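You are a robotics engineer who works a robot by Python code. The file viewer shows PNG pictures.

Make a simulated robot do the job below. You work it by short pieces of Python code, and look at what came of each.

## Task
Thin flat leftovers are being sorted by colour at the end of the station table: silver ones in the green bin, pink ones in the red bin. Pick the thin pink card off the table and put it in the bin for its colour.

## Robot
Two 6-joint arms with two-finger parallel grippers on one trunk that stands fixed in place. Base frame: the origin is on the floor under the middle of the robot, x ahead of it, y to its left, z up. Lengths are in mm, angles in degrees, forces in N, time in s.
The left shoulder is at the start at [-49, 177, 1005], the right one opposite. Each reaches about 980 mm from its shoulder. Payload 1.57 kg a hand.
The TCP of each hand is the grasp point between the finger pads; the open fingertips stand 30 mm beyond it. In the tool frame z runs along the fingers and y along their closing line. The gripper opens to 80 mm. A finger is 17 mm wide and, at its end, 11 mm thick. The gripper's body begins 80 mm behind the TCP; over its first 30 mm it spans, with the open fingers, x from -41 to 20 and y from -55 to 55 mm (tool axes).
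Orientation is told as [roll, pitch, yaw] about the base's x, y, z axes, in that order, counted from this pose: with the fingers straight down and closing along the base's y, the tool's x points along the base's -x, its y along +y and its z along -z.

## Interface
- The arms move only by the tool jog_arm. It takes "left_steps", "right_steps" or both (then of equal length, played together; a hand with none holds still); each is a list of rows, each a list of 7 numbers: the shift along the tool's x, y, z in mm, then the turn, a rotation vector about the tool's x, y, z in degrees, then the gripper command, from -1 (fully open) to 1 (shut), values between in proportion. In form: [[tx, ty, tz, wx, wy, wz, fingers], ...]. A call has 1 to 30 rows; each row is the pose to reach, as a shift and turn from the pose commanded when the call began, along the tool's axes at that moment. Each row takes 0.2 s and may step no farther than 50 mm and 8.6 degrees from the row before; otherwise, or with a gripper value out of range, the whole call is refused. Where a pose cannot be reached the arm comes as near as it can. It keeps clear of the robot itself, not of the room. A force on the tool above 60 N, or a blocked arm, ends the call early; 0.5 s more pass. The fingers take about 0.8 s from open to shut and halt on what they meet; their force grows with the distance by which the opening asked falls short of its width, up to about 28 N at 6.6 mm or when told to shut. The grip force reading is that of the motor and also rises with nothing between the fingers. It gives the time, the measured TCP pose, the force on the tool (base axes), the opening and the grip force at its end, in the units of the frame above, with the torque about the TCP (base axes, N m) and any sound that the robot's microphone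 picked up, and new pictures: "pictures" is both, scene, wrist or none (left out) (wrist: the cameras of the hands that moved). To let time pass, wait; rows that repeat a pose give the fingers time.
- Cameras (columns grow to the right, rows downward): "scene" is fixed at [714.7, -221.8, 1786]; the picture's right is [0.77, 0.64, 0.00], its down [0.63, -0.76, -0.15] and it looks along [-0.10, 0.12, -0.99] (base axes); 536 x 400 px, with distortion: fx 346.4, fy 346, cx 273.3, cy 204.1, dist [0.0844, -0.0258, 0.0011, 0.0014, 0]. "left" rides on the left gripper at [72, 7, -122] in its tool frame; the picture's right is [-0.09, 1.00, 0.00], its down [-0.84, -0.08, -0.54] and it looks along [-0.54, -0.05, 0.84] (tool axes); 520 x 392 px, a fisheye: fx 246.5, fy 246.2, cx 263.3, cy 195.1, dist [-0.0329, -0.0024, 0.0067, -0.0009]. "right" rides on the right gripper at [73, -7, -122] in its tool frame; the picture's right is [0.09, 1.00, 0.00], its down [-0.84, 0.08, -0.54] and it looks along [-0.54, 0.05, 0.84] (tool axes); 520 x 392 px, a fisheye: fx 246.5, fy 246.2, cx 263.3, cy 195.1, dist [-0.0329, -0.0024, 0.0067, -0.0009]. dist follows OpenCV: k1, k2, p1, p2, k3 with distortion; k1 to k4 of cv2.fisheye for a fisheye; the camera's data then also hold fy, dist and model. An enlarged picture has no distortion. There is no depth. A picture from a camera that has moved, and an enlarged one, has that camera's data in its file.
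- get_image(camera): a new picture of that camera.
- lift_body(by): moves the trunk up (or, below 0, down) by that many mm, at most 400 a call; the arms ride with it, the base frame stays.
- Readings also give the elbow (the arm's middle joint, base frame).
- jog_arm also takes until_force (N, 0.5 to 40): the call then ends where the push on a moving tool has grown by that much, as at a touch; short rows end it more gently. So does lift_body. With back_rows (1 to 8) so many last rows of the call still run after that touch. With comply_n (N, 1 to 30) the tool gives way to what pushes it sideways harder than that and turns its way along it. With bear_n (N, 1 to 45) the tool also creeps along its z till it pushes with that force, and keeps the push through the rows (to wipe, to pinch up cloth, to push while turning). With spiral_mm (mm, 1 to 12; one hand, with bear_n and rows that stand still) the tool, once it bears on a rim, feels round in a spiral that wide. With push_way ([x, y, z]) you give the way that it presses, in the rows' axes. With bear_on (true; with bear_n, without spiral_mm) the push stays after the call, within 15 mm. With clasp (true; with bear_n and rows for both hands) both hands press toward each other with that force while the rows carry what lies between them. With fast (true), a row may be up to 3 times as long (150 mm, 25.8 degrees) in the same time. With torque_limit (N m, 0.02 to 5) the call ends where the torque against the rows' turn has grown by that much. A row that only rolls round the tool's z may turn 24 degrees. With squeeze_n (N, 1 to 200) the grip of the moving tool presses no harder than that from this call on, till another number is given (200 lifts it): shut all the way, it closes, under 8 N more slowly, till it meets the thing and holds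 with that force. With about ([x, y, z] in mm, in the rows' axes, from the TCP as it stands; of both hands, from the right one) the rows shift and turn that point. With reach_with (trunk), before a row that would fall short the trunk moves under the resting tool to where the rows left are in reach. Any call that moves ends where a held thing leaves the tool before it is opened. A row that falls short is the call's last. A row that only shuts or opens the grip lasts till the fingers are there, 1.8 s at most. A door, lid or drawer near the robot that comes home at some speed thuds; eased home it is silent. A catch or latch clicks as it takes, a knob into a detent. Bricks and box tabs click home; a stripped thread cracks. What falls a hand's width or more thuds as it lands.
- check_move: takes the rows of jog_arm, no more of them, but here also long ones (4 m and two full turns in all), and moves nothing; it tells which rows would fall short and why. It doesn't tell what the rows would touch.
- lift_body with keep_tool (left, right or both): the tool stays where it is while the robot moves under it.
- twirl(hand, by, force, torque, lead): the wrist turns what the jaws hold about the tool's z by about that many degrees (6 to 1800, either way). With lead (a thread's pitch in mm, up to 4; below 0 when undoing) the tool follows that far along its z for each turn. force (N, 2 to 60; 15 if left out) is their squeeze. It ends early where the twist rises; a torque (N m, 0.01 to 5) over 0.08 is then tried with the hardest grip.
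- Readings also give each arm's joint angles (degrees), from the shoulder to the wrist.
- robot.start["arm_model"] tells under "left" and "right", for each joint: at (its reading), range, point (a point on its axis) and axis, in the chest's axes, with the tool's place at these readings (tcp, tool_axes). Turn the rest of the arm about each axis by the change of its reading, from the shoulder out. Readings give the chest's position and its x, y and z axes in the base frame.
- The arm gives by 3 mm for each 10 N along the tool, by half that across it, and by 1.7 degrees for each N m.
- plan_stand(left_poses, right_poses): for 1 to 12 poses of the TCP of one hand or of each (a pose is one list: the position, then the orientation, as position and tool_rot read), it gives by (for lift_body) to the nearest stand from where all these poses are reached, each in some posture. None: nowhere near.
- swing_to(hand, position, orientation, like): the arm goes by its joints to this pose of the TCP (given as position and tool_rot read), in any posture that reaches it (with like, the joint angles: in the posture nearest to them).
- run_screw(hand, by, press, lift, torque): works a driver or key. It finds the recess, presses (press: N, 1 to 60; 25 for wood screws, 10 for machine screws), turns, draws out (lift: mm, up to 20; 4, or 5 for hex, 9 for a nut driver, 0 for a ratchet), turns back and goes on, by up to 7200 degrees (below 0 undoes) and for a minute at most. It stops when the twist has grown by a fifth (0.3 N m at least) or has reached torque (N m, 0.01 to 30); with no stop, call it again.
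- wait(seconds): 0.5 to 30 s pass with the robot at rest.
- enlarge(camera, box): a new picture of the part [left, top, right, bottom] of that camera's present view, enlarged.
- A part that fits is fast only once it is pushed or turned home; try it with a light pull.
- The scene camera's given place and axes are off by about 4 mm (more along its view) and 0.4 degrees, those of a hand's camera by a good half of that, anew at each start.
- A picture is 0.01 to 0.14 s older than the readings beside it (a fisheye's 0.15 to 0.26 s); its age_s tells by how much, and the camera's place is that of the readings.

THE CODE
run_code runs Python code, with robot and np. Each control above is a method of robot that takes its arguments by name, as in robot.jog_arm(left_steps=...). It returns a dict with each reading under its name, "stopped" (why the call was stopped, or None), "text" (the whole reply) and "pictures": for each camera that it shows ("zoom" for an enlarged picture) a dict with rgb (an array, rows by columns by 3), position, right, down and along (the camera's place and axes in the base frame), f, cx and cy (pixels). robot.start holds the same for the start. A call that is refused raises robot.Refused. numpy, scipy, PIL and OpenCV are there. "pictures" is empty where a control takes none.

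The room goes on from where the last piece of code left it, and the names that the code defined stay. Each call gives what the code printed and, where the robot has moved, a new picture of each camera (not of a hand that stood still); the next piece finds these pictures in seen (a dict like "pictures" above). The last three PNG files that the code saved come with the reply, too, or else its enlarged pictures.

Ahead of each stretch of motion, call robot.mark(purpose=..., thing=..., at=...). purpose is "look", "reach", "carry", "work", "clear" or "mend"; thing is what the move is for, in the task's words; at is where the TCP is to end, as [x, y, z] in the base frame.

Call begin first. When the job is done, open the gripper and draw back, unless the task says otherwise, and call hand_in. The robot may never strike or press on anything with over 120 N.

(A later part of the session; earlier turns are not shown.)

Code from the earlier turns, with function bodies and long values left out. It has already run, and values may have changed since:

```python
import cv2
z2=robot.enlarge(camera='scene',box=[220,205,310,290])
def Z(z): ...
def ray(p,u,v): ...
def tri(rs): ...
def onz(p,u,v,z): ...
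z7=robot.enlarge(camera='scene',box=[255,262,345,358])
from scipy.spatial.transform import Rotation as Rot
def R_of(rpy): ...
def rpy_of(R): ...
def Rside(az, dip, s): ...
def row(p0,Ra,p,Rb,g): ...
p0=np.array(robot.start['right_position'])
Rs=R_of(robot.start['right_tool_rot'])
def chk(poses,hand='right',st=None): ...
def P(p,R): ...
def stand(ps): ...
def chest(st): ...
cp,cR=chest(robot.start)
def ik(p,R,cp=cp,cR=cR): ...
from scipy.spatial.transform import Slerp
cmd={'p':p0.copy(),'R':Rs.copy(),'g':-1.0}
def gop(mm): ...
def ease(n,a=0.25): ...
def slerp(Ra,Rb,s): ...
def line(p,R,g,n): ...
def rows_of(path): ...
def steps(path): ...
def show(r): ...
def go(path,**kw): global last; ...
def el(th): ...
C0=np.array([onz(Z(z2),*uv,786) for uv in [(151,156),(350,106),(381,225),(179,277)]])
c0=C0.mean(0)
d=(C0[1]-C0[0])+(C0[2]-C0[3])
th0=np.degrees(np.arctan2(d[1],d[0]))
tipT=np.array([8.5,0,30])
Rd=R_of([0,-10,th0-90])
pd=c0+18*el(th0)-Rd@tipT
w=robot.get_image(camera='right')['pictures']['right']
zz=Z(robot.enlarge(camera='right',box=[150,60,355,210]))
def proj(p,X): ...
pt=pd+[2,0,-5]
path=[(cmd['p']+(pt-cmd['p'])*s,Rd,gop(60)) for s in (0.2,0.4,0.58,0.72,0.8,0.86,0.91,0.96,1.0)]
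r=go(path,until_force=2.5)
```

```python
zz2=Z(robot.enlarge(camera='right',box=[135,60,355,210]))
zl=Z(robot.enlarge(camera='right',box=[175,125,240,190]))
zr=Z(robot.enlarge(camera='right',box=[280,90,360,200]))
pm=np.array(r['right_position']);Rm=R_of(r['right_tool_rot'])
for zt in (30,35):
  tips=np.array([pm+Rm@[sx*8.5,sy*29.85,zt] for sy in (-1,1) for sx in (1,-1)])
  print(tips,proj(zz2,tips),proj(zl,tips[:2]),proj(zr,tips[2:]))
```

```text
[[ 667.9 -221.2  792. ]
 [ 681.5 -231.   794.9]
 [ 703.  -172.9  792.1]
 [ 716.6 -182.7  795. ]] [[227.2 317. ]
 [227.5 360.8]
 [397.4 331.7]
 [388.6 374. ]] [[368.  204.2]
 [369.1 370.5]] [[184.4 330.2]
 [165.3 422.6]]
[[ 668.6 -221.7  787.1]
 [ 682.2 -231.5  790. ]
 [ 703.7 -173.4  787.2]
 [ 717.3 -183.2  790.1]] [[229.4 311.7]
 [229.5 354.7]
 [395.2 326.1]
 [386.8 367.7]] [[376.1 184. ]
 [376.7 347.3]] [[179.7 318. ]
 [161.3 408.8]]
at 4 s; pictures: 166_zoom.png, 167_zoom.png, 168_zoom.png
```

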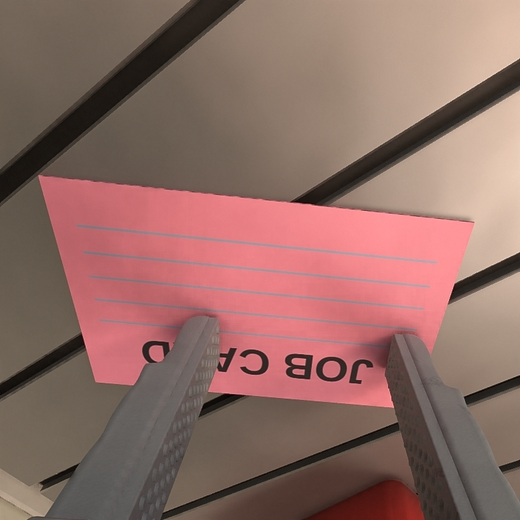

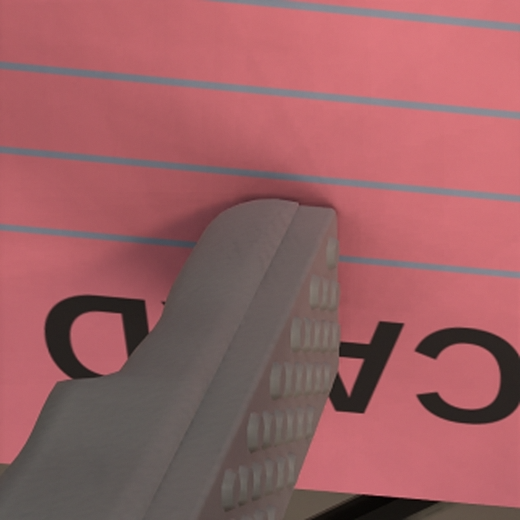

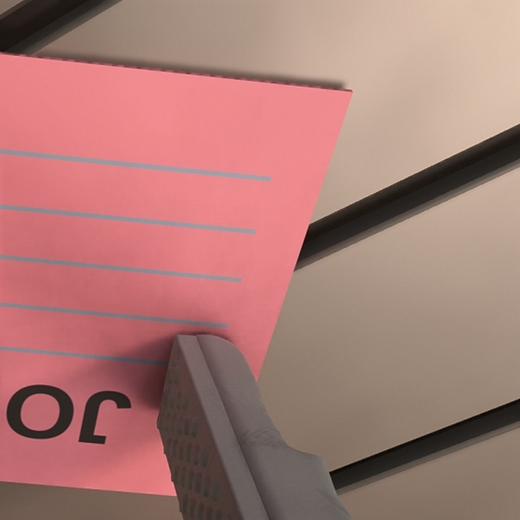

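```python
cmd['R']=Rd.copy()
th1=114.;c1=np.array([562,-352,791.])
Rd1=R_of([0,-10,th1-90]);pd1=c1+17*el(th1)-Rd1@tipT
robot.mark(purpose='work',thing='thin pink card',at=[float(a) for a in pd1])
path=[(cmd['p']+[0,0,-dz],Rd,gop(60)) for dz in (1.8,1.8,1.8)]
r=go(path)
print(r['text'])
```

```text
stopped: None
{'time': 5.0, 'right_position': [688.1, -199.0, 823.0], 'right_tool_rot': [0.1, -9.9, -36.0], 'right_ft_force': [0.3, 0.0, 1.9], 'right_mean force': [0.53, -0.02, 2.38], 'right_moment': [0.03, -0.02, -0.01], 'right_opening': 59.7, 'right_gripper_force': 0.0, 'right_joint angles': [0.1, 56.4, 0.0, 101.5, -6.0, 74.6, 37.1], 'right_elbow': [259.8, -175.8, 1155.7], 'chest position': [-79.6, -0.0, 1009.1]}
time: 5.0
left_position: [439.3, 59.6, 1118.9]
left_tool_rot: [0.0, 0.0, 0.0]
left_ft_force: [0.2, -0.3, 0.6]
left_mean force: [0.24, 0.15, 0.24]
left_moment: [-0.02, 0.01, 0.0]
left_opening: 79.9
left_gripper_force: 0.0
left_joint angles: [-14.9, 7.2, 0.0, 80.2, -1.9, 82.7, 15.0]
left_elbow: [35.1, 166.4, 1340.3]
right_position: [688.1, -199.0, 823.0]
right_tool_rot: [0.1, -9.9, -36.0]
right_ft_force: [0.3, 0.0, 1.9]
right_mean force: [0.53, -0.02, 2.38]
right_moment: [0.03, -0.02, -0.01]
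right_opening: 59.7
right_gripper_force: 0.0
right_joint angles: [0.1, 56.4, 0.0, 101.5, -6.0, 74.6, 37.1]
right_elbow: [259.8, -175.8, 1155.7]
right joints allow a turn about the tool's z of: [130.0, -210.0]
trunk travel left (down, up): [-286.0, 41.0]
chest position: [-79.6, -0.0, 1009.1]
chest axes: [[0.9914, 0.0, -0.1306], [0.0, 1.0, 0.0], [0.1306, 0.0, 0.9914]]
at 5 s; pictures: scene
```

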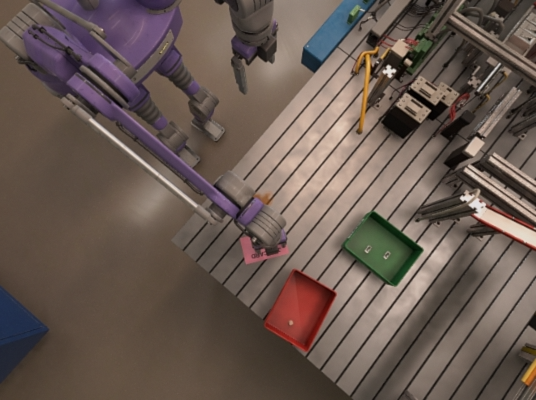

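```python
ZT=792.
cmd['p']=np.array([688.1,-199.3,821.3])
pd1[2]=821.3
pa=cmd['p']+(pd1-cmd['p'])*0.55;Ra=slerp(Rd,Rd1,0.6)
path=line(pa,Ra,gop(60),14);path=[(cmd['p'].copy(),Rd,gop(60))]+path
print(steps(path))
r=go(path,bear_n=6,push_way=[float(a) for a in Rd.T@[0,0,-1]])
print(r['text'].splitlines()[-1])
def card_from(p,z=ZT):
    rgb=p['rgb'].astype(int)
    m=((rgb[...,0]-rgb[...,1]>55)&(rgb[...,2]-rgb[...,1]>-3)&(rgb[...,1]>75)).astype(np.uint8)
    return m
zz3=Z(robot.enlarge(camera='right',box=[120,50,380,220]))
```

```text
(np.float64(9.032378345778152), np.float64(3.1575662644284113))
stopped: None
{'time': 8.5, 'right_position': [616.7, -275.0, 822.5], 'right_tool_rot': [0.0, -10.1, -0.2], 'right_ft_force': [1.1, 2.6, 6.7], 'right_moment': [-0.02, -0.02, 0.0], 'right_opening': 60.1, 'right_gripper_force': 0.3, 'right_joint angles': [9.0, 43.6, 0.0, 114.7, 2.8, 72.6, -9.2], 'right_elbow': [215.1, -211.0, 1220.5], 'chest position': [-79.8, 0.3, 1009.1]}
chest axes: [[0.9915, -0.0001, -0.1304], [0.0, 1.0, -0.0004], [0.1304, 0.0004, 0.9915]]
at 9 s; pictures: scene, right, 172_zoom.png
```

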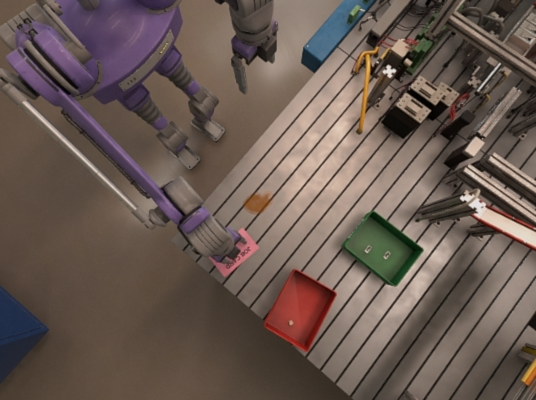

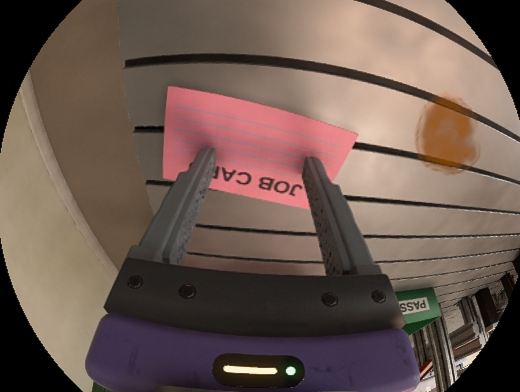

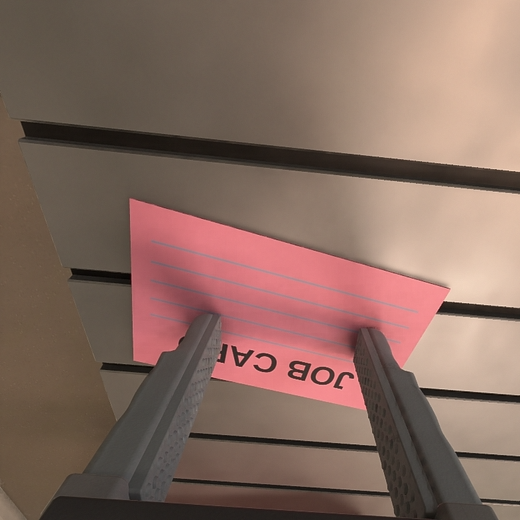

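```python
def cardpose(p,uvs,zt):
    A,B,D=[onz(p,*uv,zt) for uv in uvs] # near-outer, near-inner, far-outer corners
    c=(B+D)/2
    print('corners',A,B,D,'L,W',np.linalg.norm(B-A).round(1),np.linalg.norm(D-A).round(1),'centre',c,'theta',np.degrees(np.arctan2(*(B-A)[1::-1])).round(1))
    return c
for zt in (786,792):
    cardpose(zz2,[(39,175),(474,221),(95,382)],zt)
    cardpose(zz3,[(130,198),(451,289),(133,360)],zt)
    print('edge',[onz(zz3,*uv,zt-0.5) for uv in [(19,138),(68,278),(101,370),(8,117)]])
zs=Z(robot.enlarge(camera='scene',box=[170,200,280,300]))
```

```text
corners [ 604.3 -242.4  786. ] [ 681.8 -137.2  786. ] [ 667.5 -289.8  786. ] L,W 130.7 79.0 centre [ 674.6 -213.5  786. ] theta 53.6
corners [ 571.4 -338.   786. ] [ 595.4 -209.3  786. ] [ 648.4 -352.8  786. ] L,W 130.9 78.4 centre [ 621.9 -281.   786. ] theta 79.4
edge [array([ 556.1, -371.2,  785.5]), array([ 606.1, -371.3,  785.5]), array([ 657.3, -371. ,  785.5]), array([ 550.5, -372.4,  785.5])]
corners [ 604.5 -238.6  792. ] [ 678.8 -137.7  792. ] [ 665.1 -284.1  792. ] L,W 125.3 75.7 centre [ 672.  -210.9  792. ] theta 53.6
corners [ 569.5 -335.6  792. ] [ 592.5 -212.2  792. ] [ 643.3 -349.7  792. ] L,W 125.5 75.2 centre [ 617.9 -281.   792. ] theta 79.4
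edge [array([ 554.8, -367.4,  791.5]), array([ 602.8, -367.5,  791.5]), array([ 651.8, -367.3,  791.5]), array([ 549.4, -368.6,  791.5])]
at 9 s; pictures: 174_zoom.png
```

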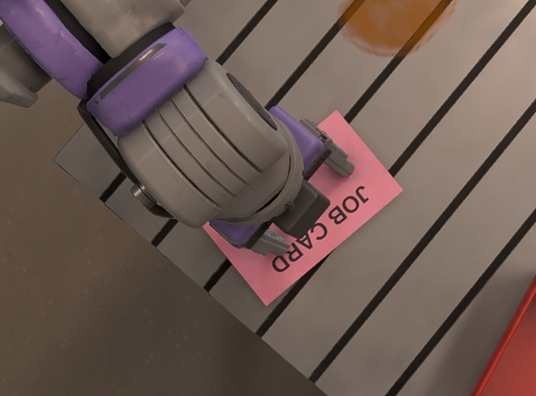

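```python
cmd['R']=Ra.copy()
Rd1=R_of([0,-10,45]);pd1=np.array([553,-354,cmd['p'][2]])
robot.mark(purpose='work',thing='thin pink card',at=[float(a) for a in pd1])
path=[(cmd['p']+(pd1-cmd['p'])*s,slerp(Ra,Rd1,1-(1-s)**1.2),gop(60)) for s in np.clip(ease(13),0,1)]
print(steps(path))
r=go(path,bear_n=6,push_way=[float(a) for a in Ra.T@[0,0,-1]])
zz4=Z(robot.enlarge(camera='right',box=[130,50,400,240]))
zs=Z(robot.enlarge(camera='scene',box=[160,205,260,305]))
```

```text
(np.float64(9.539595970382415), np.float64(4.84128875739778))
stopped: None
{'time': 11.6, 'right_position': [553.9, -353.6, 823.8], 'right_tool_rot': [0.0, -10.0, 45.0], 'right_ft_force': [1.2, 1.3, 5.6], 'right_moment': [0.0, 0.0, -0.01], 'right_opening': 60.1, 'right_gripper_force': 0.1, 'right_joint angles': [19.9, 40.5, 0.0, 118.6, 11.9, 78.8, -66.7], 'right_elbow': [193.4, -251.5, 1237.9], 'chest position': [-79.8, 0.3, 1009.1]}
at 12 s; pictures: scene, right, 176_zoom.png, 177_zoom.png
```

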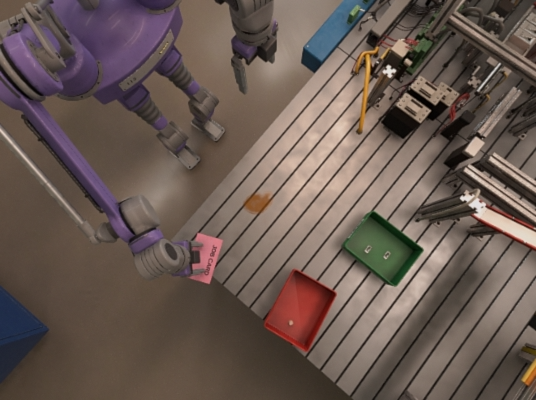

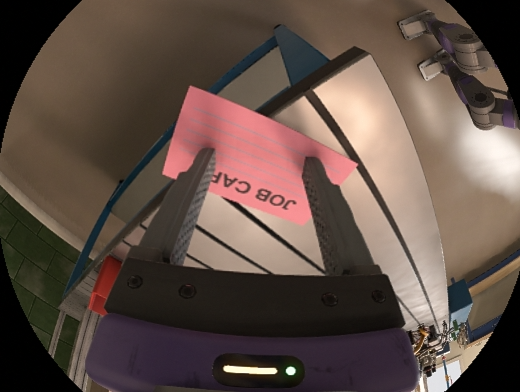

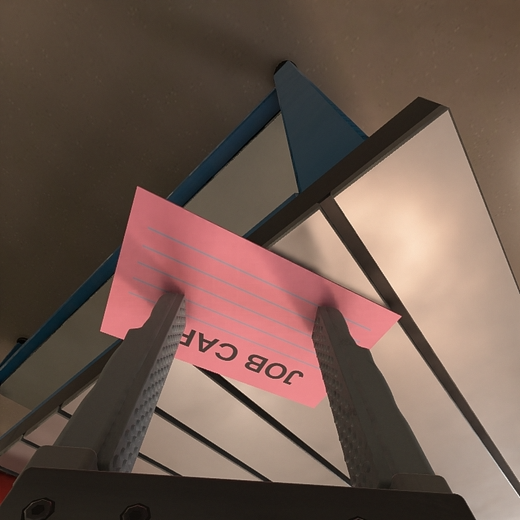

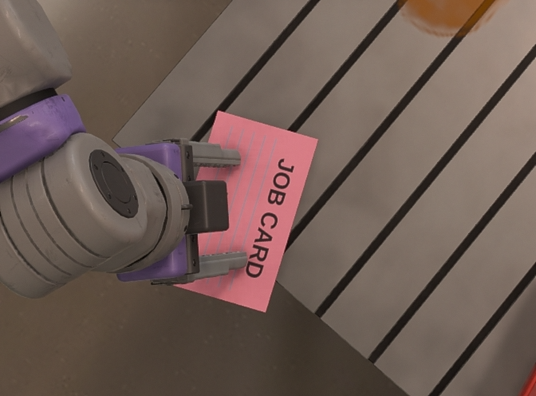

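```python
for zt in (790,792.5):
    cardpose(zz4,[(137,186),(403,317),(100,331)],zt)
    print('far inner',onz(zz4,314,408,zt))
    print('edge',[onz(zz4,*uv,zt-0.5) for uv in [(448,108),(333,197),(268,249),(83,392),(20,440)]])
    S=[onz(zs,*uv,zt) for uv in [(218,110),(319,139),(265,312)]]
    print('scene',S,(S[0]+S[2])/2,'edge',[onz(zs,*uv,zt) for uv in [(113,138),(277,282),(407,395)]])
print(tri([ray(zs,218,110),ray(zz4,403,317)]),tri([ray(zs,319,139),ray(zz4,314,408)]),tri([ray(zs,265,312),ray(zz4,100,331)]))
zl=Z(robot.enlarge(camera='left',box=[75,125,155,205]))
ze=Z(robot.enlarge(camera='right',box=[225,80,305,150]))
```

```text
corners [ 554.4 -421.4  790. ] [ 503.2 -303.3  790. ] [ 624.5 -390.7  790. ] L,W 128.8 76.5 centre [ 563.9 -347.   790. ] theta 113.4
far inner [ 573.7 -273.1  790. ]
edge [array([ 457.3, -371.8,  789.5]), array([ 500.4, -371.7,  789.5]), array([ 532.2, -371. ,  789.5]), array([ 672.9, -370.5,  789.5]), array([ 751.7, -370.7,  789.5])]
scene [array([ 502.8, -305.4,  790. ]), array([ 572.6, -274.8,  790. ]), array([ 622.6, -391.1,  790. ])] [ 562.7 -348.2  790. ] edge [array([ 457.9, -368.5,  790. ]), array([ 615.5, -370.1,  790. ]), array([ 736.6, -370.7,  790. ])]
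corners [ 553.3 -421.4  792.5] [ 503.  -305.4  792.5] [ 622.2 -391.3  792.5] L,W 126.5 75.2 centre [ 562.6 -348.4  792.5] theta 113.4
far inner [ 572.3 -275.8  792.5]
edge [array([ 457.9, -372.7,  792. ]), array([ 500.2, -372.6,  792. ]), array([ 531.5, -371.9,  792. ]), array([ 669.7, -371.5,  792. ]), array([ 747.1, -371.6,  792. ])]
scene [array([ 503.4, -305.2,  792.5]), array([ 573. , -274.7,  792.5]), array([ 622.9, -390.7,  792.5])] [ 563.1 -347.9  792.5] edge [array([ 458.5, -368.1,  792.5]), array([ 615.8, -369.7,  792.5]), array([ 736.5, -370.3,  792.5])]
(array([ 503.1, -305.2,  792.1]), [0.1, 0.1]) (array([ 572.8, -274.7,  791.5]), [0.0, 0.0]) (array([ 622.9, -391. ,  791.7]), [0.2, 0.2])
at 12 s; pictures: 179_zoom.png, 180_zoom.png
```

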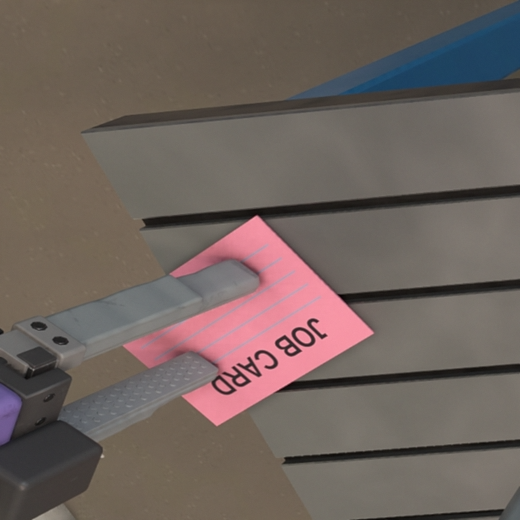

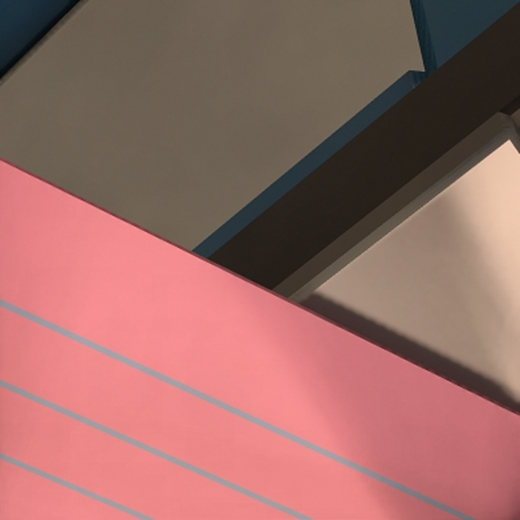

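```python
cmd['R']=Rd1.copy();cmd['p']=np.array([553.3,-354,821.5])
cC=np.array([563,-348,791.8]);thC=113.4;eL=el(thC);eS=el(thC-90)
Rg=Rside(32,0,1);pg=np.array([551,-405.5,792.5]);ppre=pg-52*Rg[:,2]
def bez(Ps,s):
    Ps=[np.array(p,float) for p in Ps]
    while len(Ps)>1: Ps=[a+(b-a)*s for a,b in zip(Ps,Ps[1:])]
    return Ps[0]
def handpts(op):
    f=[[x,sy*(op/2+t*(11 if z>5 else 16)),z] for x in (-8.5,8.5) for sy in (-1,1) for t in (0,1) for z in np.linspace(-80,30,23)]
    b=[[x,y,z] for x in (-41,-10,20) for y in np.linspace(-55,55,7) for z in (-80,-110)]
    wv=[[55*np.cos(a),55*np.sin(a),z] for a in np.linspace(0,6.28,13) for z in (-125,-170,-220,-270)]
    return np.array(f),np.array(b+wv),np.array([[73,-7,-122.]])
def dtable(X): return np.linalg.norm(np.maximum(np.c_[456-X[:,0],-372-X[:,1],X[:,2]-792],0),axis=1).min()
def dcard(X):
    q=X-cC;return np.linalg.norm(np.maximum(np.c_[abs(q@eL)-63.5,abs(q@eS)-38,abs(q[:,2])],0),axis=1).min()
n=24;ss=np.clip(ease(n,0.2),0,1)
ctrl=[cmd['p'],cmd['p']+[0,0,60],np.array([505,-430,850]),ppre-25*Rg[:,2]+[0,0,2],ppre]
sr=np.r_[0,np.clip(ease(n-3,0.2),0,1),1,1]
path=[(bez(ctrl,s),slerp(Rd1,Rg,q),gop(60-30*np.clip((s-0.15)/0.5,0,1))) for s,q in zip(ss,sr)]
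for p,R,g in path:
    f,b,c=[p+X@R.T for X in handpts((1-g)*40)]
    print(p,ik(p,R),np.array([dtable(f),dcard(f),dtable(b),dtable(c)]))
f,b,c=[pg+X@Rg.T for X in handpts(30)];print('grasp',ik(pg,Rg),dtable(f),dcard(f),dtable(b),dtable(c))
print(steps(path),robot.check_move(right_steps=rows_of(path))['text'])
```

```text
[ 553.3 -354.   823.4] [ 19.8  40.6 118.4  11.8  78.8 -66.5] [  0.4   0.6 106.7 148.6]
[ 553.  -354.4  828.4] [ 20.2  40.3 117.7  12.8  79.1 -66.2] [  5.7   5.  111.5 152.6]
[ 552.1 -355.9  835.1] [ 21.3  40.1 117.   15.6  80.  -65.3] [ 12.2  10.2 117.2 156.9]
[ 550.2 -358.9  841.7] [ 23.1  40.2 116.5  19.9  81.3 -64. ] [ 17.2  14.6 122.3 160.1]
[ 547.2 -363.5  846.9] [ 25.2  40.6 116.5  24.9  83.  -62.2] [ 21.3  17.3 125.9 161.5]
[ 543.4 -369.1  850.1] [ 27.5  41.3 117.1  30.1  84.8 -60.2] [ 24.   18.4 128.  161.2]
[ 539.2 -375.6  851.5] [ 29.7  42.3 118.2  35.2  86.6 -57.9] [ 25.9  18.3 128.7 159.6]
[ 534.5 -382.5  851.4] [ 31.9  43.5 119.8  40.3  88.3 -55.3] [ 27.3  17.  128.6 157.4]
[ 529.7 -389.7  849.8] [ 34.   44.9 121.8  45.3  89.8 -52.3] [ 28.4  14.8 127.7 155.2]
[ 524.8 -396.9  847. ] [ 36.   46.5 124.1  50.3  91.1 -49. ] [ 29.4  14.  126.3 153.1]
[ 519.9 -403.9  843.2] [ 37.9  48.3 126.7  55.3  92.1 -45.5] [ 30.5  15.9 124.5 151.1]
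[ 515.4 -410.6  838.6] [ 39.6  50.2 129.5  60.2  92.7 -41.6] [ 31.8  14.1 122.4 149.2]
[ 511.1 -416.7  833.4] [ 41.1  52.3 132.5  65.   92.9 -37.4] [ 33.4  14.7 120.  147.5]
[ 507.4 -422.2  827.7] [ 42.3  54.5 135.7  69.8  92.6 -33.1] [ 35.   17.4 117.8 145.7]
[ 504.2 -426.9  821.9] [ 43.4  56.7 138.9  74.4  91.7 -28.7] [ 36.6  20.7 115.6 143.6]
[ 501.8 -430.8  816.1] [ 44.2  58.9 142.2  78.9  90.2 -24.2] [ 37.6  23.  113.4 141. ]
[ 500.1 -433.7  810.4] [ 44.7  61.1 145.6  83.2  88.2 -19.7] [ 39.1  24.6 110.8 137.7]
[ 499.2 -435.7  805.2] [ 44.9  63.1 148.9  87.3  85.5 -15.4] [ 40.8  25.8 107.6 133.5]
[ 499.3 -436.6  800.6] [ 44.8  65.  152.1  91.   82.4 -11.4] [ 41.9  26.4 103.8 128.3]
[ 500.4 -436.6  796.9] [ 44.5  66.5 154.7  94.   79.3  -8.2] [ 41.6  26.2  99.6 122.8]
[ 502.4 -435.7  794.3] [ 44.   67.5 156.4  95.9  77.   -6.2] [ 40.6  25.1  95.6 117.7]
[ 504.5 -434.5  793. ] [ 43.7  67.9 156.9  96.6  76.   -5.6] [ 39.4  23.5  92.9 114.1]
[ 506.3 -433.5  792.6] [ 43.4  68.  156.8  96.6  75.8  -5.6] [ 38.4  22.2  91.3 112.1]
[ 506.9 -433.1  792.5] [ 43.4  68.  156.8  96.6  75.7  -5.6] [ 37.9  21.7  90.8 111.3]
grasp [ 38.2  68.2 153.8  96.8  70.6  -6.3] 10.394013255674224 14.299999999999955 58.93257921552788 59.46656004613544
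(np.float64(9.3214793848906), np.float64(6.783464620006218)) every row is in reach
at 12 s; pictures: scene
```

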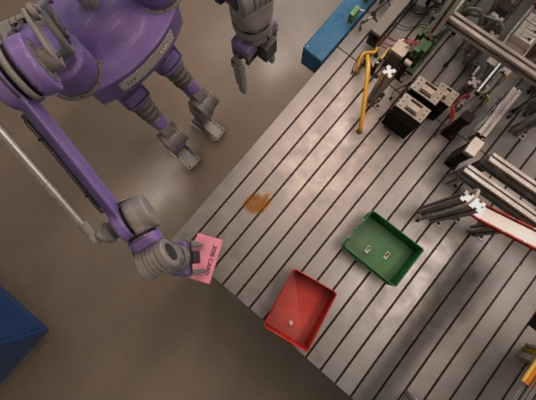

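```python
ctrl=[cmd['p'],cmd['p']+[0,0,66],np.array([501,-433,856]),ppre-20*Rg[:,2]+[0,0,2],ppre]
path=[(bez(ctrl,s),slerp(Rd1,Rg,q),gop(60-30*np.clip((s-0.15)/0.5,0,1))) for s,q in zip(ss,sr)]
robot.mark(purpose='reach',thing='thin pink card',at=[float(a) for a in pg])
r=go(path)
zz5=Z(robot.enlarge(camera='right',box=[190,60,340,210]))
zs=Z(robot.enlarge(camera='scene',box=[130,200,240,310]))
```

```text
stopped: None
{'time': 16.7, 'right_position': [505.5, -432.3, 791.7], 'right_tool_rot': [90.3, 0.0, -58.1], 'right_ft_force': [-0.2, 0.1, 0.1], 'right_moment': [-0.03, -0.03, 0.02], 'right_opening': 29.8, 'right_gripper_force': 0.0, 'right_joint angles': [43.5, 68.1, 0.0, 157.0, 96.8, 75.7, -5.6], 'right_elbow': [197.9, -396.7, 1104.8], 'chest position': [-79.6, -0.0, 1009.1]}
at 17 s; pictures: scene, right, 184_zoom.png, 185_zoom.png
```

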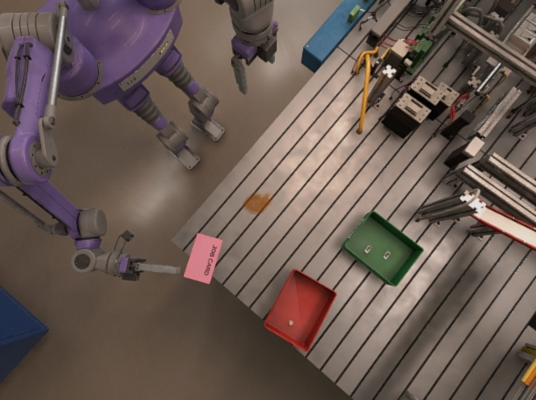

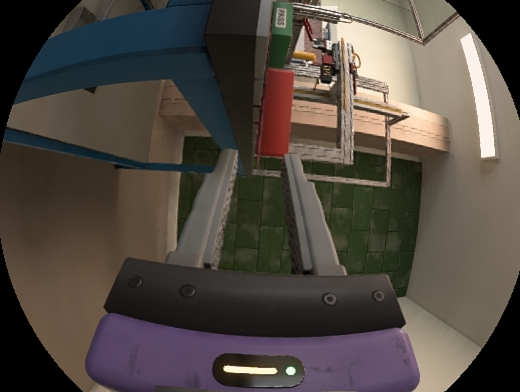

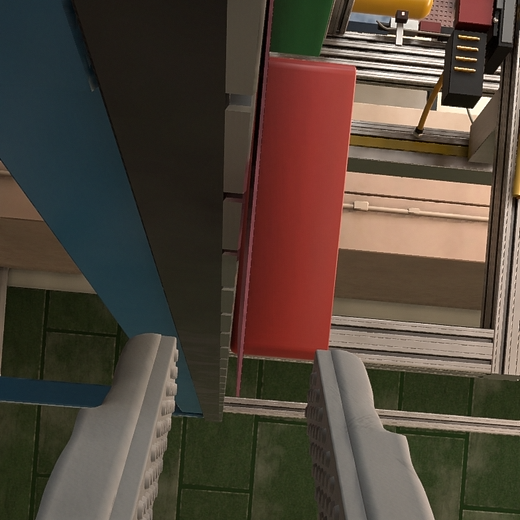

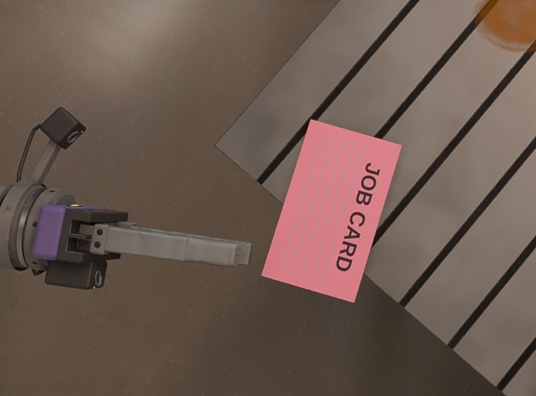

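```python
CC=np.array([onz(zs,*uv,792) for uv in [(261,275),(311,119),(402,145),(355,302)]]);print(CC,CC.mean(0))
print('tip',onz(zs,250,253,815),np.array(r['right_position'])+30*Rg[:,2])
camh=np.array([onz(zs,*uv,792) for uv in [(60,107),(87,128),(70,150)]])+53*Rg[:,2];print(camh,dtable(camh))
print('card corners by two views',tri([ray(zs,261,275),ray(zz5,238,397)]))
assert dtable(camh)>20
path=line(pg,Rg,gop(30),6)+[(pg,Rg,1.0)]
r=go(path)
zz6=Z(robot.enlarge(camera='right',box=[190,60,340,210]))
zs=Z(robot.enlarge(camera='scene',box=[130,200,240,310]))
```

```text
[[ 553.7 -421.3  792. ]
 [ 503.6 -305.8  792. ]
 [ 572.5 -275.5  792. ]
 [ 623.5 -390.3  792. ]] [ 563.3 -348.2  792. ]
tip [ 540.1 -409.7  815. ] [ 530.9 -416.4  791.7]
[[ 388.9 -397.1  792. ]
 [ 416.7 -395.6  792. ]
 [ 418.2 -416.9  792. ]] 45.864514239500785
card corners by two views (array([ 553.5, -420.6,  790.7]), [0.9, 0.9])
stopped: None
{'time': 18.9, 'right_position': [550.2, -405.4, 792.3], 'right_tool_rot': [90.2, -0.1, -57.9], 'right_ft_force': [0.3, 0.5, 0.2], 'right_moment': [0.01, 0.0, 0.0], 'right_opening': 1.7, 'right_gripper_force': 27.8, 'right_joint angles': [38.3, 68.2, 0.0, 154.1, 96.9, 70.7, -6.3], 'right_elbow': [213.7, -376.2, 1099.8], 'chest position': [-79.5, -0.0, 1009.1]}
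at 19 s; pictures: scene, right, 188_zoom.png, 189_zoom.png
```

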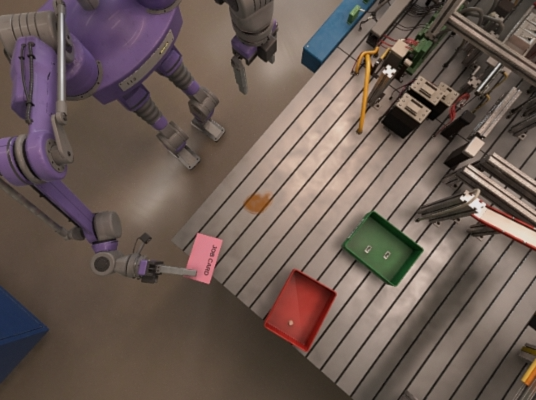

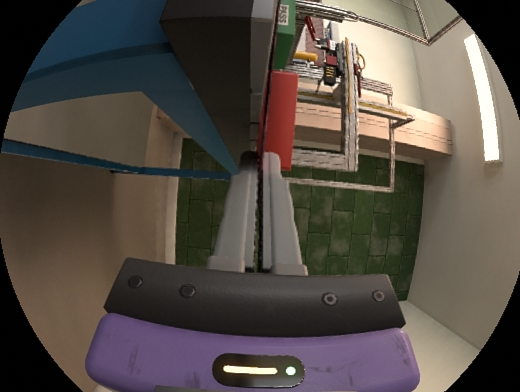

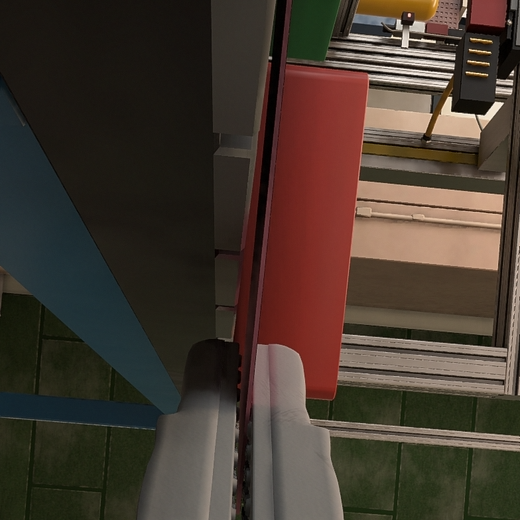

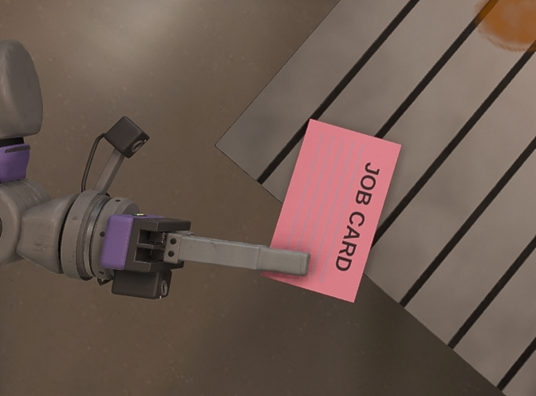

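```python
from scipy.optimize import minimize
print('rim z',tri([ray(Z(z7),242,29),ray(zz6,368,72)]),tri([ray(Z(z7),119,266),ray(zz6,336,392)]))
ZR=856.
Bq=np.array([onz(Z(z7),*uv,ZR) for uv in [(115,268),(241,24),(425,127),(298,374)]]);bC=Bq.mean(0)*[1,1,0]
dv=(Bq[1]-Bq[0])+(Bq[2]-Bq[3]);vB=dv/np.linalg.norm(dv);uB=np.cross(vB,[0,0,1]);thB=np.degrees(np.arctan2(vB[1],vB[0]));print(bC,thB)
pm=np.array(r['right_position']);Rm=R_of(r['right_tool_rot'])
cardT=(CC-pm)@Rm;cardT[:,1]=0;print(cardT)
cardPts=np.vstack([cardT[i]+(cardT[(i+1)%4]-cardT[i])*s for i in range(4) for s in np.linspace(0,1,20)])
def dwall(X):
    q=X-bC;u=abs(q@uB);v=abs(q@vB)
    inner=np.minimum(58-u,78-v);outer=np.linalg.norm(np.maximum(np.c_[u-65,v-84],0),axis=1)
    h=np.maximum(np.maximum(inner,outer),0)
    return np.hypot(h,np.maximum(X[:,2]-ZR,0)).min()
def pose(u,v,zlow,tilt,roll,yaw):
    Ry=Rot.from_euler('z',thB+yaw-thC,degrees=True).as_matrix()
    l=el(thB+yaw);s=el(thB+yaw-90)
    R=Rot.from_rotvec(-roll*s,degrees=True).as_matrix()@Rot.from_rotvec(tilt*l,degrees=True).as_matrix()@Ry@Rg
    X=cardT@R.T;p=bC+u*uB+v*vB-X.mean(0);p[2]=zlow-X[:,2].min()
    return p,R
def reach(p,R):
    w=cR.T@(p-220*R[:,2]-cp)-[30,-176.6,0];return np.hypot(np.hypot(w[0],w[1])-100,w[2])
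for yaw in (0,-6):
 for tilt in (38,42,46):
  for u in (6,14):
    p,R=pose(u,6,801,tilt,0,yaw)
    f,b,c=[p+X@R.T for X in handpts(10)]
    print(yaw,tilt,u,p,'reach %.0f/660'%reach(p,R),np.array([dwall(f),dwall(b),dwall(c),dwall(p+cardPts@R.T)]),ik(p,R))
```

```text
rim z (array([ 774.8, -209.6,  847.3]), [0.6, 0.6]) (array([ 806.8, -368.5,  848.9]), [1.7, 1.7])
[ 851.8 -278.1    0. ] 100.94054340138604
[[-15.3   0.   -5.4]
 [109.2   0.   13.5]
 [ 98.2   0.   87.9]
 [-26.1   0.   70.1]]
0 38 6 [ 838.6 -322.7  846.1] reach 657/660 [ 0.  34.  91.9  9. ] [16.2 78.9 89.3 45.1 46.  38.1]
0 38 14 [ 846.5 -321.2  846.1] reach 664/660 [ 0.  28.6 86.5  9. ] [nan nan nan nan nan nan]
0 42 6 [ 840.1 -322.4  850. ] reach 667/660 [ 0.7 37.5 95.9  9. ] [nan nan nan nan nan nan]
0 42 14 [ 848.  -320.9  850. ] reach 674/660 [ 5.4 31.6 91.3  9. ] [nan nan nan nan nan nan]
0 46 6 [ 841.8 -322.1  853.7] reach 678/660 [  6.1  40.3 100.6   9. ] [nan nan nan nan nan nan]
0 46 14 [ 849.7 -320.5  853.7] reach 686/660 [11.8 34.7 96.9  9. ] [nan nan nan nan nan nan]
-6 38 6 [ 833.3 -320.5  846.1] reach 641/660 [ 0.  40.7 90.9  6.5] [15.  70.7 98.1 40.2 41.3 45.9]
-6 38 14 [ 841.2 -319.   846.1] reach 648/660 [ 0.  34.1 85.6  6.5] [14.8 73.5 95.  40.  41.1 46.3]
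-6 42 6 [ 834.9 -320.4  850. ] reach 652/660 [ 0.  42.8 95.   6.7] [14.8 73.8 91.9 36.1 44.  49.7]
-6 42 14 [ 842.7 -318.9  850. ] reach 659/660 [ 1.5 37.4 90.6  6.7] [14.5 79.5 85.7 35.9 43.9 50. ]
-6 46 6 [ 836.6 -320.2  853.7] reach 664/660 [ 2.5 46.2 99.9  6.9] [nan nan nan nan nan nan]
-6 46 14 [ 844.4 -318.7  853.7] reach 671/660 [ 7.8 40.5 96.3  6.9] [nan nan nan nan nan nan]
at 19 s; pictures: none, as the robot has not moved
```

```python
ZR=853.
def ev(x):
    p,R=pose(*x);f,b,c=[p+X@R.T for X in handpts(10)]
    X=p+cardPts@R.T
    return p,R,reach(p,R),dwall(f),dwall(b),dwall(c),dwall(X),X[:,2].mean()
def cost(x):
    p,R,D,df,db,dc,dk,zc=ev(x)
    return zc+5*max(0,D-650)**2+5*max(0,8-df)**2+5*max(0,15-db)**2+5*max(0,35-dc)**2+5*max(0,8-dk)**2+5*max(0,799-x[2])**2+0.02*x[5]**2+5*max(0,abs(x[5])-10)**2+5*max(0,abs(x[1])-8)**2
rng=np.random.default_rng(0);res=[]
for i in range(10):
    o=minimize(cost,np.array([10,3,803,40,8,-5])+rng.normal(size=6)*3,method='Nelder-Mead',options=dict(maxfev=1500,initial_simplex=None));res.append(o)
res.sort(key=lambda o:o.fun)
for o in res[:5]:
    e=ev(o.x);print(round(o.fun,1),o.x,e[0],np.array(e[2:]),e[1][:,2].round(2).tolist(),ik(e[0],e[1]))
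```

```text
829.3 [ 16.2   1.1 798.9  37.8   6.6  -4.1] [ 845.5 -321.4  855.5] [650.    7.9  40.9  88.5   8.  828.9] [0.77, 0.17, -0.62] [14.2 73.2 93.2 36.  39.4 43.3]
829.4 [ 18.7   4.6 798.9  34.1   8.8  -0.4] [ 849.  -318.3  855.9] [649.3   8.   34.6  84.7   8.  829.3] [0.79, 0.21, -0.57] [14.6 73.8 94.5 42.4 38.8 33.5]
829.4 [ 16.1   1.  798.9  38.1   6.5  -4.4] [ 845.2 -321.4  855.6] [650.    7.9  41.5  88.8   8.  828.9] [0.76, 0.17, -0.62] [14.1 73.1 93.1 35.4 39.4 44.1]
829.4 [ 15.8   3.9 799.   36.8   7.4  -2.1] [ 845.8 -319.3  856.1] [650.    7.9  39.2  88.6   8.  829.3] [0.77, 0.19, -0.61] [14.4 73.4 93.4 38.4 39.7 39.2]
829.5 [ 16.3  -1.3 799.   37.2   7.1  -3.9] [ 846.  -323.7  856. ] [649.7   8.   41.1  88.1   8.  829.2] [0.77, 0.17, -0.61] [14.3 73.1 93.5 36.6 39.  42. ]
at 19 s; pictures: none, as the robot has not moved
```

```python
xf=[15,3,800,37,7.5,-3];pf,Rf=pose(*xf);print(pf,np.array(ev(xf)[2:]))
ph=pf-14*uB+[0,0,70]
ctrl=[pg,pg+[0,0,110],ph+[-90,-25,25],ph]
ss=np.clip(ease(17,0.3),0,1)
def sm(t): t=np.clip(t,0,1);return t*t*(3-2*t)
path=[(bez(ctrl,s),slerp(Rg,Rf,sm((s-0.08)/0.92)),1.0) for s in ss]
ok=True
for i,(p,R,g) in enumerate(path):
    f,b,c=[p+X@R.T for X in handpts(2)];k=p+cardPts@R.T
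    d=np.array([dtable(f),dtable(b),dtable(c),dtable(k),dwall(f),dwall(b),dwall(k)])
    print(p,ik(p,R),d)
    if i>2 and (d.min()<12 or d[2]<45): ok=False
t=robot.check_move(right_steps=rows_of(path))['text'];print(steps(path),t,ok)
if ok and t.startswith('every'):
    robot.mark(purpose='carry',thing='thin pink card',at=[float(a) for a in pf])
    r=go(path)
    zs=Z(robot.enlarge(camera='scene',box=[235,262,355,372]))
    zz7=Z(robot.enlarge(camera='right',box=[100,20,330,230]))
```

```text
[ 844.5 -319.8  857.5] [647.9   8.2  41.9  89.9   8.3 830.5]
[ 551.1 -405.5  796.3] [ 38.2  67.6 153.6  96.8  70.6  -6.3] [ 10.4  58.9  59.4   4.3 223.4 318.5 179.6]
[ 552.1 -405.2  807. ] [ 38.2  65.9 153.   96.8  70.6  -6.3] [ 10.5  58.6  58.9  15.  222.3 317.4 178.5]
[ 556.1 -403.9  822.9] [ 38.   63.5 151.6  96.7  70.4  -6.3] [ 20.8  57.4  59.5  30.8 218.2 313.2 174.4]
[ 564.9 -401.3  841.5] [ 37.4  60.4 149.4  95.9  69.3  -6. ] [ 37.6  54.5  63.7  48.3 208.8 304.3 165.2]
[ 579.1 -396.9  860.4] [ 36.2  56.6 146.3  93.9  67.   -5.1] [ 53.5  52.7  74.7  64.3 194.3 290.6 150.6]
[ 597.7 -391.3  877.5] [ 34.6  52.9 142.5  90.6  63.7  -3.5] [ 68.9  58.4  93.1  77.  176.3 274.  132.7]
[ 619.6 -384.7  892.5] [ 32.5  49.4 138.   86.4  59.7  -1.1] [ 83.   69.7 115.1  86.3 156.1 255.6 112.9]
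[ 644.2 -377.3  905.2] [ 30.2  46.7 132.9  81.   55.4   2.4] [ 94.1  83.7 136.9  92.5 134.4 235.6  92.2]
[ 670.7 -369.3  915.6] [ 27.6  45.  127.3  74.7  51.2   7. ] [102.5  98.6 156.6  95.8 112.4 215.2  71.9]
[ 698.3 -361.1  923.7] [ 24.9  44.6 121.5  67.6  47.3  12.7] [108.8 113.  173.5  96.8  91.1 195.   53.2]
[ 726.3 -352.7  929.5] [ 22.3  45.5 115.6  59.8  44.3  19.4] [112.8 125.7 187.2  95.7  72.4 174.8  35.9]
[ 754.1 -344.6  932.9] [ 19.9  47.7 109.7  52.2  42.1  26.2] [114.8 135.3 197.1  93.   59.  155.6  34.5]
[ 780.2 -336.9  933.8] [ 17.9  51.2 104.   45.7  40.9  32.3] [114.7 141.2 203.   89.1  53.7 137.2  34.1]
[ 802.1 -330.6  932.7] [16.4 55.2 99.  41.1 40.2 36.6] [112.9 143.2 204.9  85.   54.2 121.7  30.4]
[ 818.1 -326.   930.4] [15.5 59.  95.  38.8 39.8 38.9] [110.4 142.4 203.9  81.3  57.8 110.   27.1]
[ 827.7 -323.4  928.3] [15.  61.6 92.5 37.9 39.6 39.8] [108.2 140.7 202.2  78.9  56.3 102.5  24.9]
[ 830.8 -322.5  927.5] [14.9 62.6 91.6 37.8 39.5 40. ] [107.4 139.9 201.4  78.   55.8 100.   24.1]
(np.float64(29.950538048737638), np.float64(5.057301558466552)) every row is in reach True
stopped: None
{'time': 22.7, 'right_position': [828.9, -321.2, 928.5], 'right_tool_rot': [52.6, -2.2, -75.1], 'right_ft_force': [0.7, 0.5, 0.8], 'right_moment': [0.01, 0.01, 0.02], 'right_opening': 1.7, 'right_gripper_force': 28.1, 'right_joint angles': [14.9, 61.8, 0.0, 92.6, 38.0, 39.4, 39.8], 'right_elbow': [260.3, -255.4, 1123.8], 'chest position': [-79.5, -0.0, 1009.1]}
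at 23 s; pictures: scene, right, 193_zoom.png, 194_zoom.png
```

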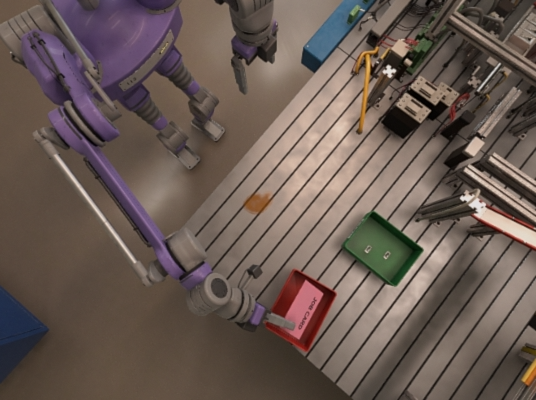

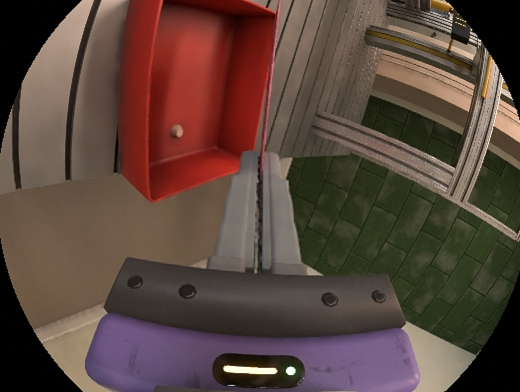

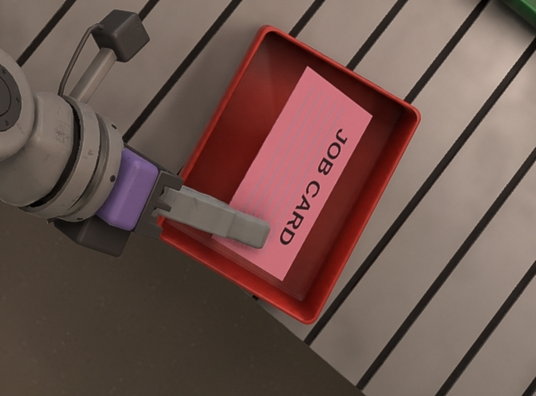

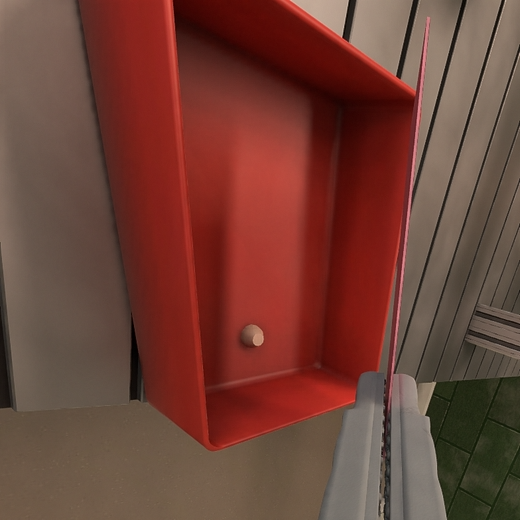

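```python
pm=np.array(r['right_position']);Rm=R_of(r['right_tool_rot'])
K=pm+cardT@Rm.T;print(K,proj(zs,K),'seen (306,67),(372,116),(282,280)')
def uv(X): q=X-bC;return np.array([q@uB,q@vB,q[2]])
for nm,rs in dict(rimNR=[ray(Z(z7),120,268),ray(zz7,210,450)],rimFL=[ray(Z(z7),420,129),ray(zz7,416,93)],floorFR=[ray(Z(z7),289,343),ray(zz7,319,366)],floorFL=[ray(Z(z7),402,122),ray(zz7,343,104)],part=[ray(Z(z7),228,256),ray(zz7,257,339)],cardB=[ray(zs,306,67),ray(zz7,429,17)]).items():
    X,e=tri(rs);print(nm,X,uv(X),e)
for zr_ in (848,853):
    print('near rim',[uv(onz(zz7,*q,zr_)) for q in [(180,100),(192,250),(205,400)]])
print('final card',[uv(k) for k in pf+cardT@Rf.T])
```

```text
[[ 828.6 -337.   932.4]
 [ 811.3 -213.3  916.1]
 [ 871.7 -210.4  871.4]
 [ 889.9 -333.7  886.9]] [[211.7 238.9]
 [308.7  67.9]
 [373.  116.8]
 [284.  282. ]] seen (306,67),(372,116),(282,280)
rimNR [ 809.1 -370.2  847.2] [-59.5 -82.3 847.2] [1.0, 1.0]
rimFL [ 899.  -185.7  848.3] [ 63.9  81.8 848.3] [1.6, 1.6]
floorFR [ 927.9 -345.2  795.3] [ 61.9 -80.3 795.3] [0.2, 0.2]
floorFL [ 897.5 -189.5  800.2] [ 61.7  78.3 800.2] [0.3, 0.3]
part [ 862.6 -326.7  801.3] [  1.3 -49.8 801.3] [1.2, 1.2]
cardB [ 809.  -213.6  917.4] [-29.8  71.5 917.4] [0.6, 0.6]
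near rim [array([-57.1,  48.7, 848. ]), array([-58.1,   6.7, 848. ]), array([-59., -54., 848.])]
near rim [array([-59.8,  48. , 853. ]), array([-60.7,   7.5, 853. ]), array([-61.6, -51.2, 853. ])]
final card [array([-18.4, -55. , 861.4]), array([-11.8,  69.7, 845. ]), array([ 47.9,  60.9, 800. ]), array([ 42.2, -63.6, 815.8])]
at 23 s; pictures: none, as the robot has not moved
```

```python
pf2=pf-1.0*vB+[0,0,-1]
r=go(line(pf2,Rf,1.0,8))
zs=Z(robot.enlarge(camera='scene',box=[235,262,355,372]))
```

```text
stopped: None
{'time': 24.6, 'right_position': [843.6, -319.5, 856.5], 'right_tool_rot': [52.7, -2.3, -75.2], 'right_ft_force': [0.3, 0.4, -0.7], 'right_moment': [0.02, 0.04, -0.01], 'right_opening': 1.7, 'right_gripper_force': 27.8, 'right_joint angles': [14.3, 71.4, 0.0, 95.4, 37.5, 39.0, 40.5], 'right_elbow': [278.4, -257.3, 1071.5], 'chest position': [-79.5, -0.0, 1009.1]}
at 25 s; pictures: scene, right, 197_zoom.png
```

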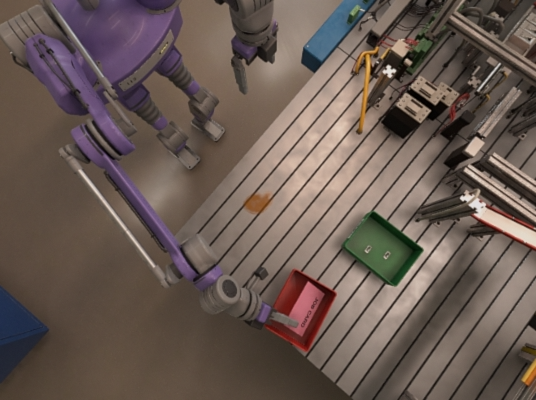

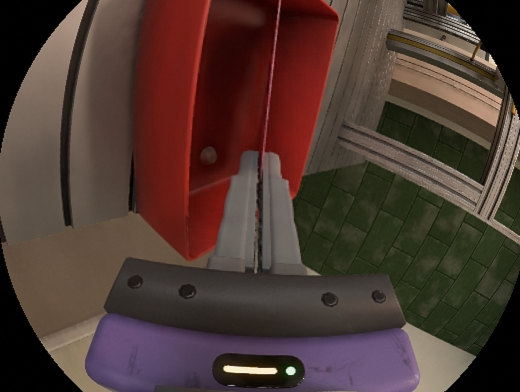

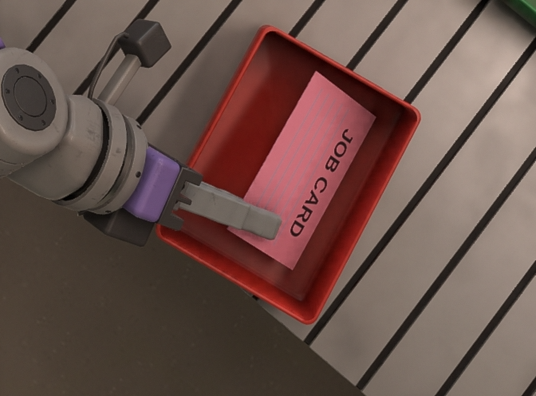

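```python
pend=pf2-130*Rf[:,2]+[0,0,25]
robot.mark(purpose='clear',thing='thin pink card',at=[float(a) for a in pend])
r=go([(pf2,Rf,gop(14))])
zs=Z(robot.enlarge(camera='scene',box=[235,262,355,372]))
zz8=Z(robot.enlarge(camera='right',box=[130,40,340,270]))
```

```text
stopped: None
{'time': 25.4, 'right_position': [843.5, -319.5, 856.5], 'right_tool_rot': [52.7, -2.3, -75.2], 'right_ft_force': [-0.7, -1.0, -0.4], 'right_mean force': [0.32, 0.11, 0.01], 'right_moment': [-0.01, 0.0, -0.04], 'right_opening': 14.4, 'right_gripper_force': 0.1, 'right_joint angles': [14.3, 71.4, 0.0, 95.4, 37.5, 39.0, 40.5], 'right_elbow': [278.4, -257.3, 1071.5], 'chest position': [-79.5, -0.0, 1009.1]}
at 26 s; pictures: scene, right, 200_zoom.png, 201_zoom.png
```

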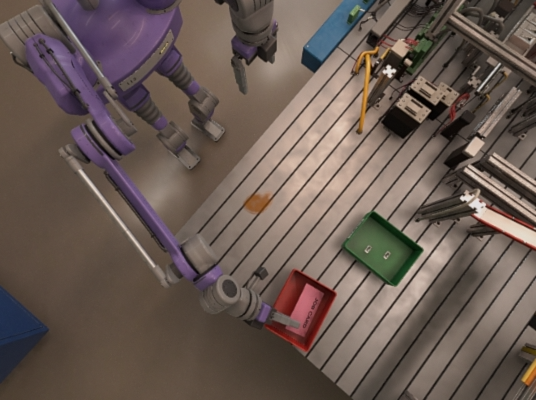

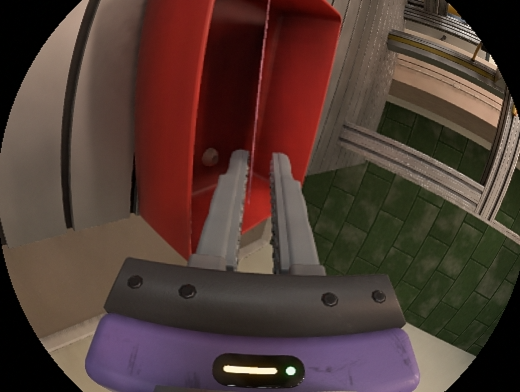

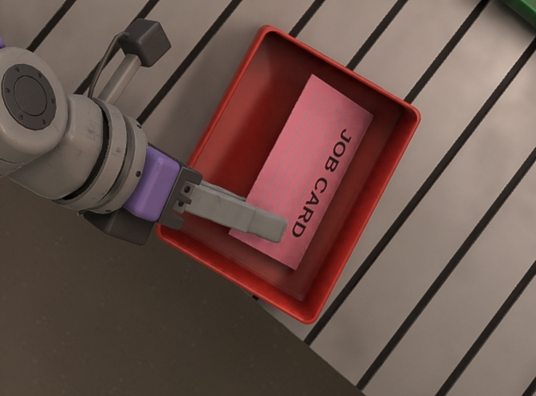

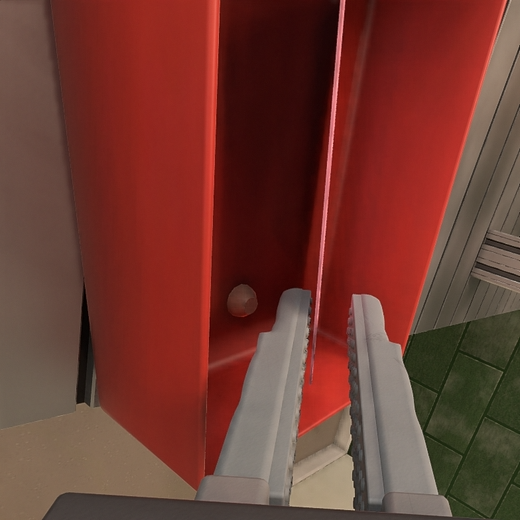

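```python
ZR=850.
ctrl=[pf2,pf2-55*Rf[:,2],pf2-100*Rf[:,2],pend]
ss=np.clip(ease(12,0.5),0,1)**1.3
path=[(bez(ctrl,s),Rf,gop(14+66*sm((s-0.6)/0.4))) for s in ss]
cl=[]
for p,R,g in path:
    f,b,c=[p+X@R.T for X in handpts((1-g)*40)];cl.append(min(dwall(f),dwall(b)))
print(np.array(cl),steps(path))
assert min(cl)>5
r=go(path)
print(r['text'].splitlines()[-2:])
zs=Z(robot.enlarge(camera='scene',box=[255,262,345,358]))
zz9=Z(robot.enlarge(camera='right',box=[160,40,330,220]))
```

```text
[ 7.8  7.8  7.9  8.  11.7 14.4 26.9 42.  55.1 67.7 76.4 79.4] (np.float64(20.409380701915108), np.float64(0.0))
stopped: None
{'time': 28.9, 'right_position': [744.7, -344.6, 959.2], 'right_tool_rot': [52.3, -2.1, -75.4], 'right_ft_force': [0.0, 0.6, -0.2], 'right_moment': [-0.03, 0.02, 0.0], 'right_opening': 78.8, 'right_gripper_force': 0.0, 'right_joint angles': [18.8, 43.0, 0.0, 104.9, 41.1, 42.1, 35.6], 'right_elbow': [205.1, -252.1, 1222.9], 'chest position': [-79.5, -0.0, 1009.1]}
['chest position: [-79.5, -0.0, 1009.1]', 'chest axes: [[0.9914, 0.0, -0.1307], [0.0, 1.0, 0.0], [0.1307, 0.0, 0.9914]]']
at 29 s; pictures: scene, right, 204_zoom.png, 205_zoom.png
```

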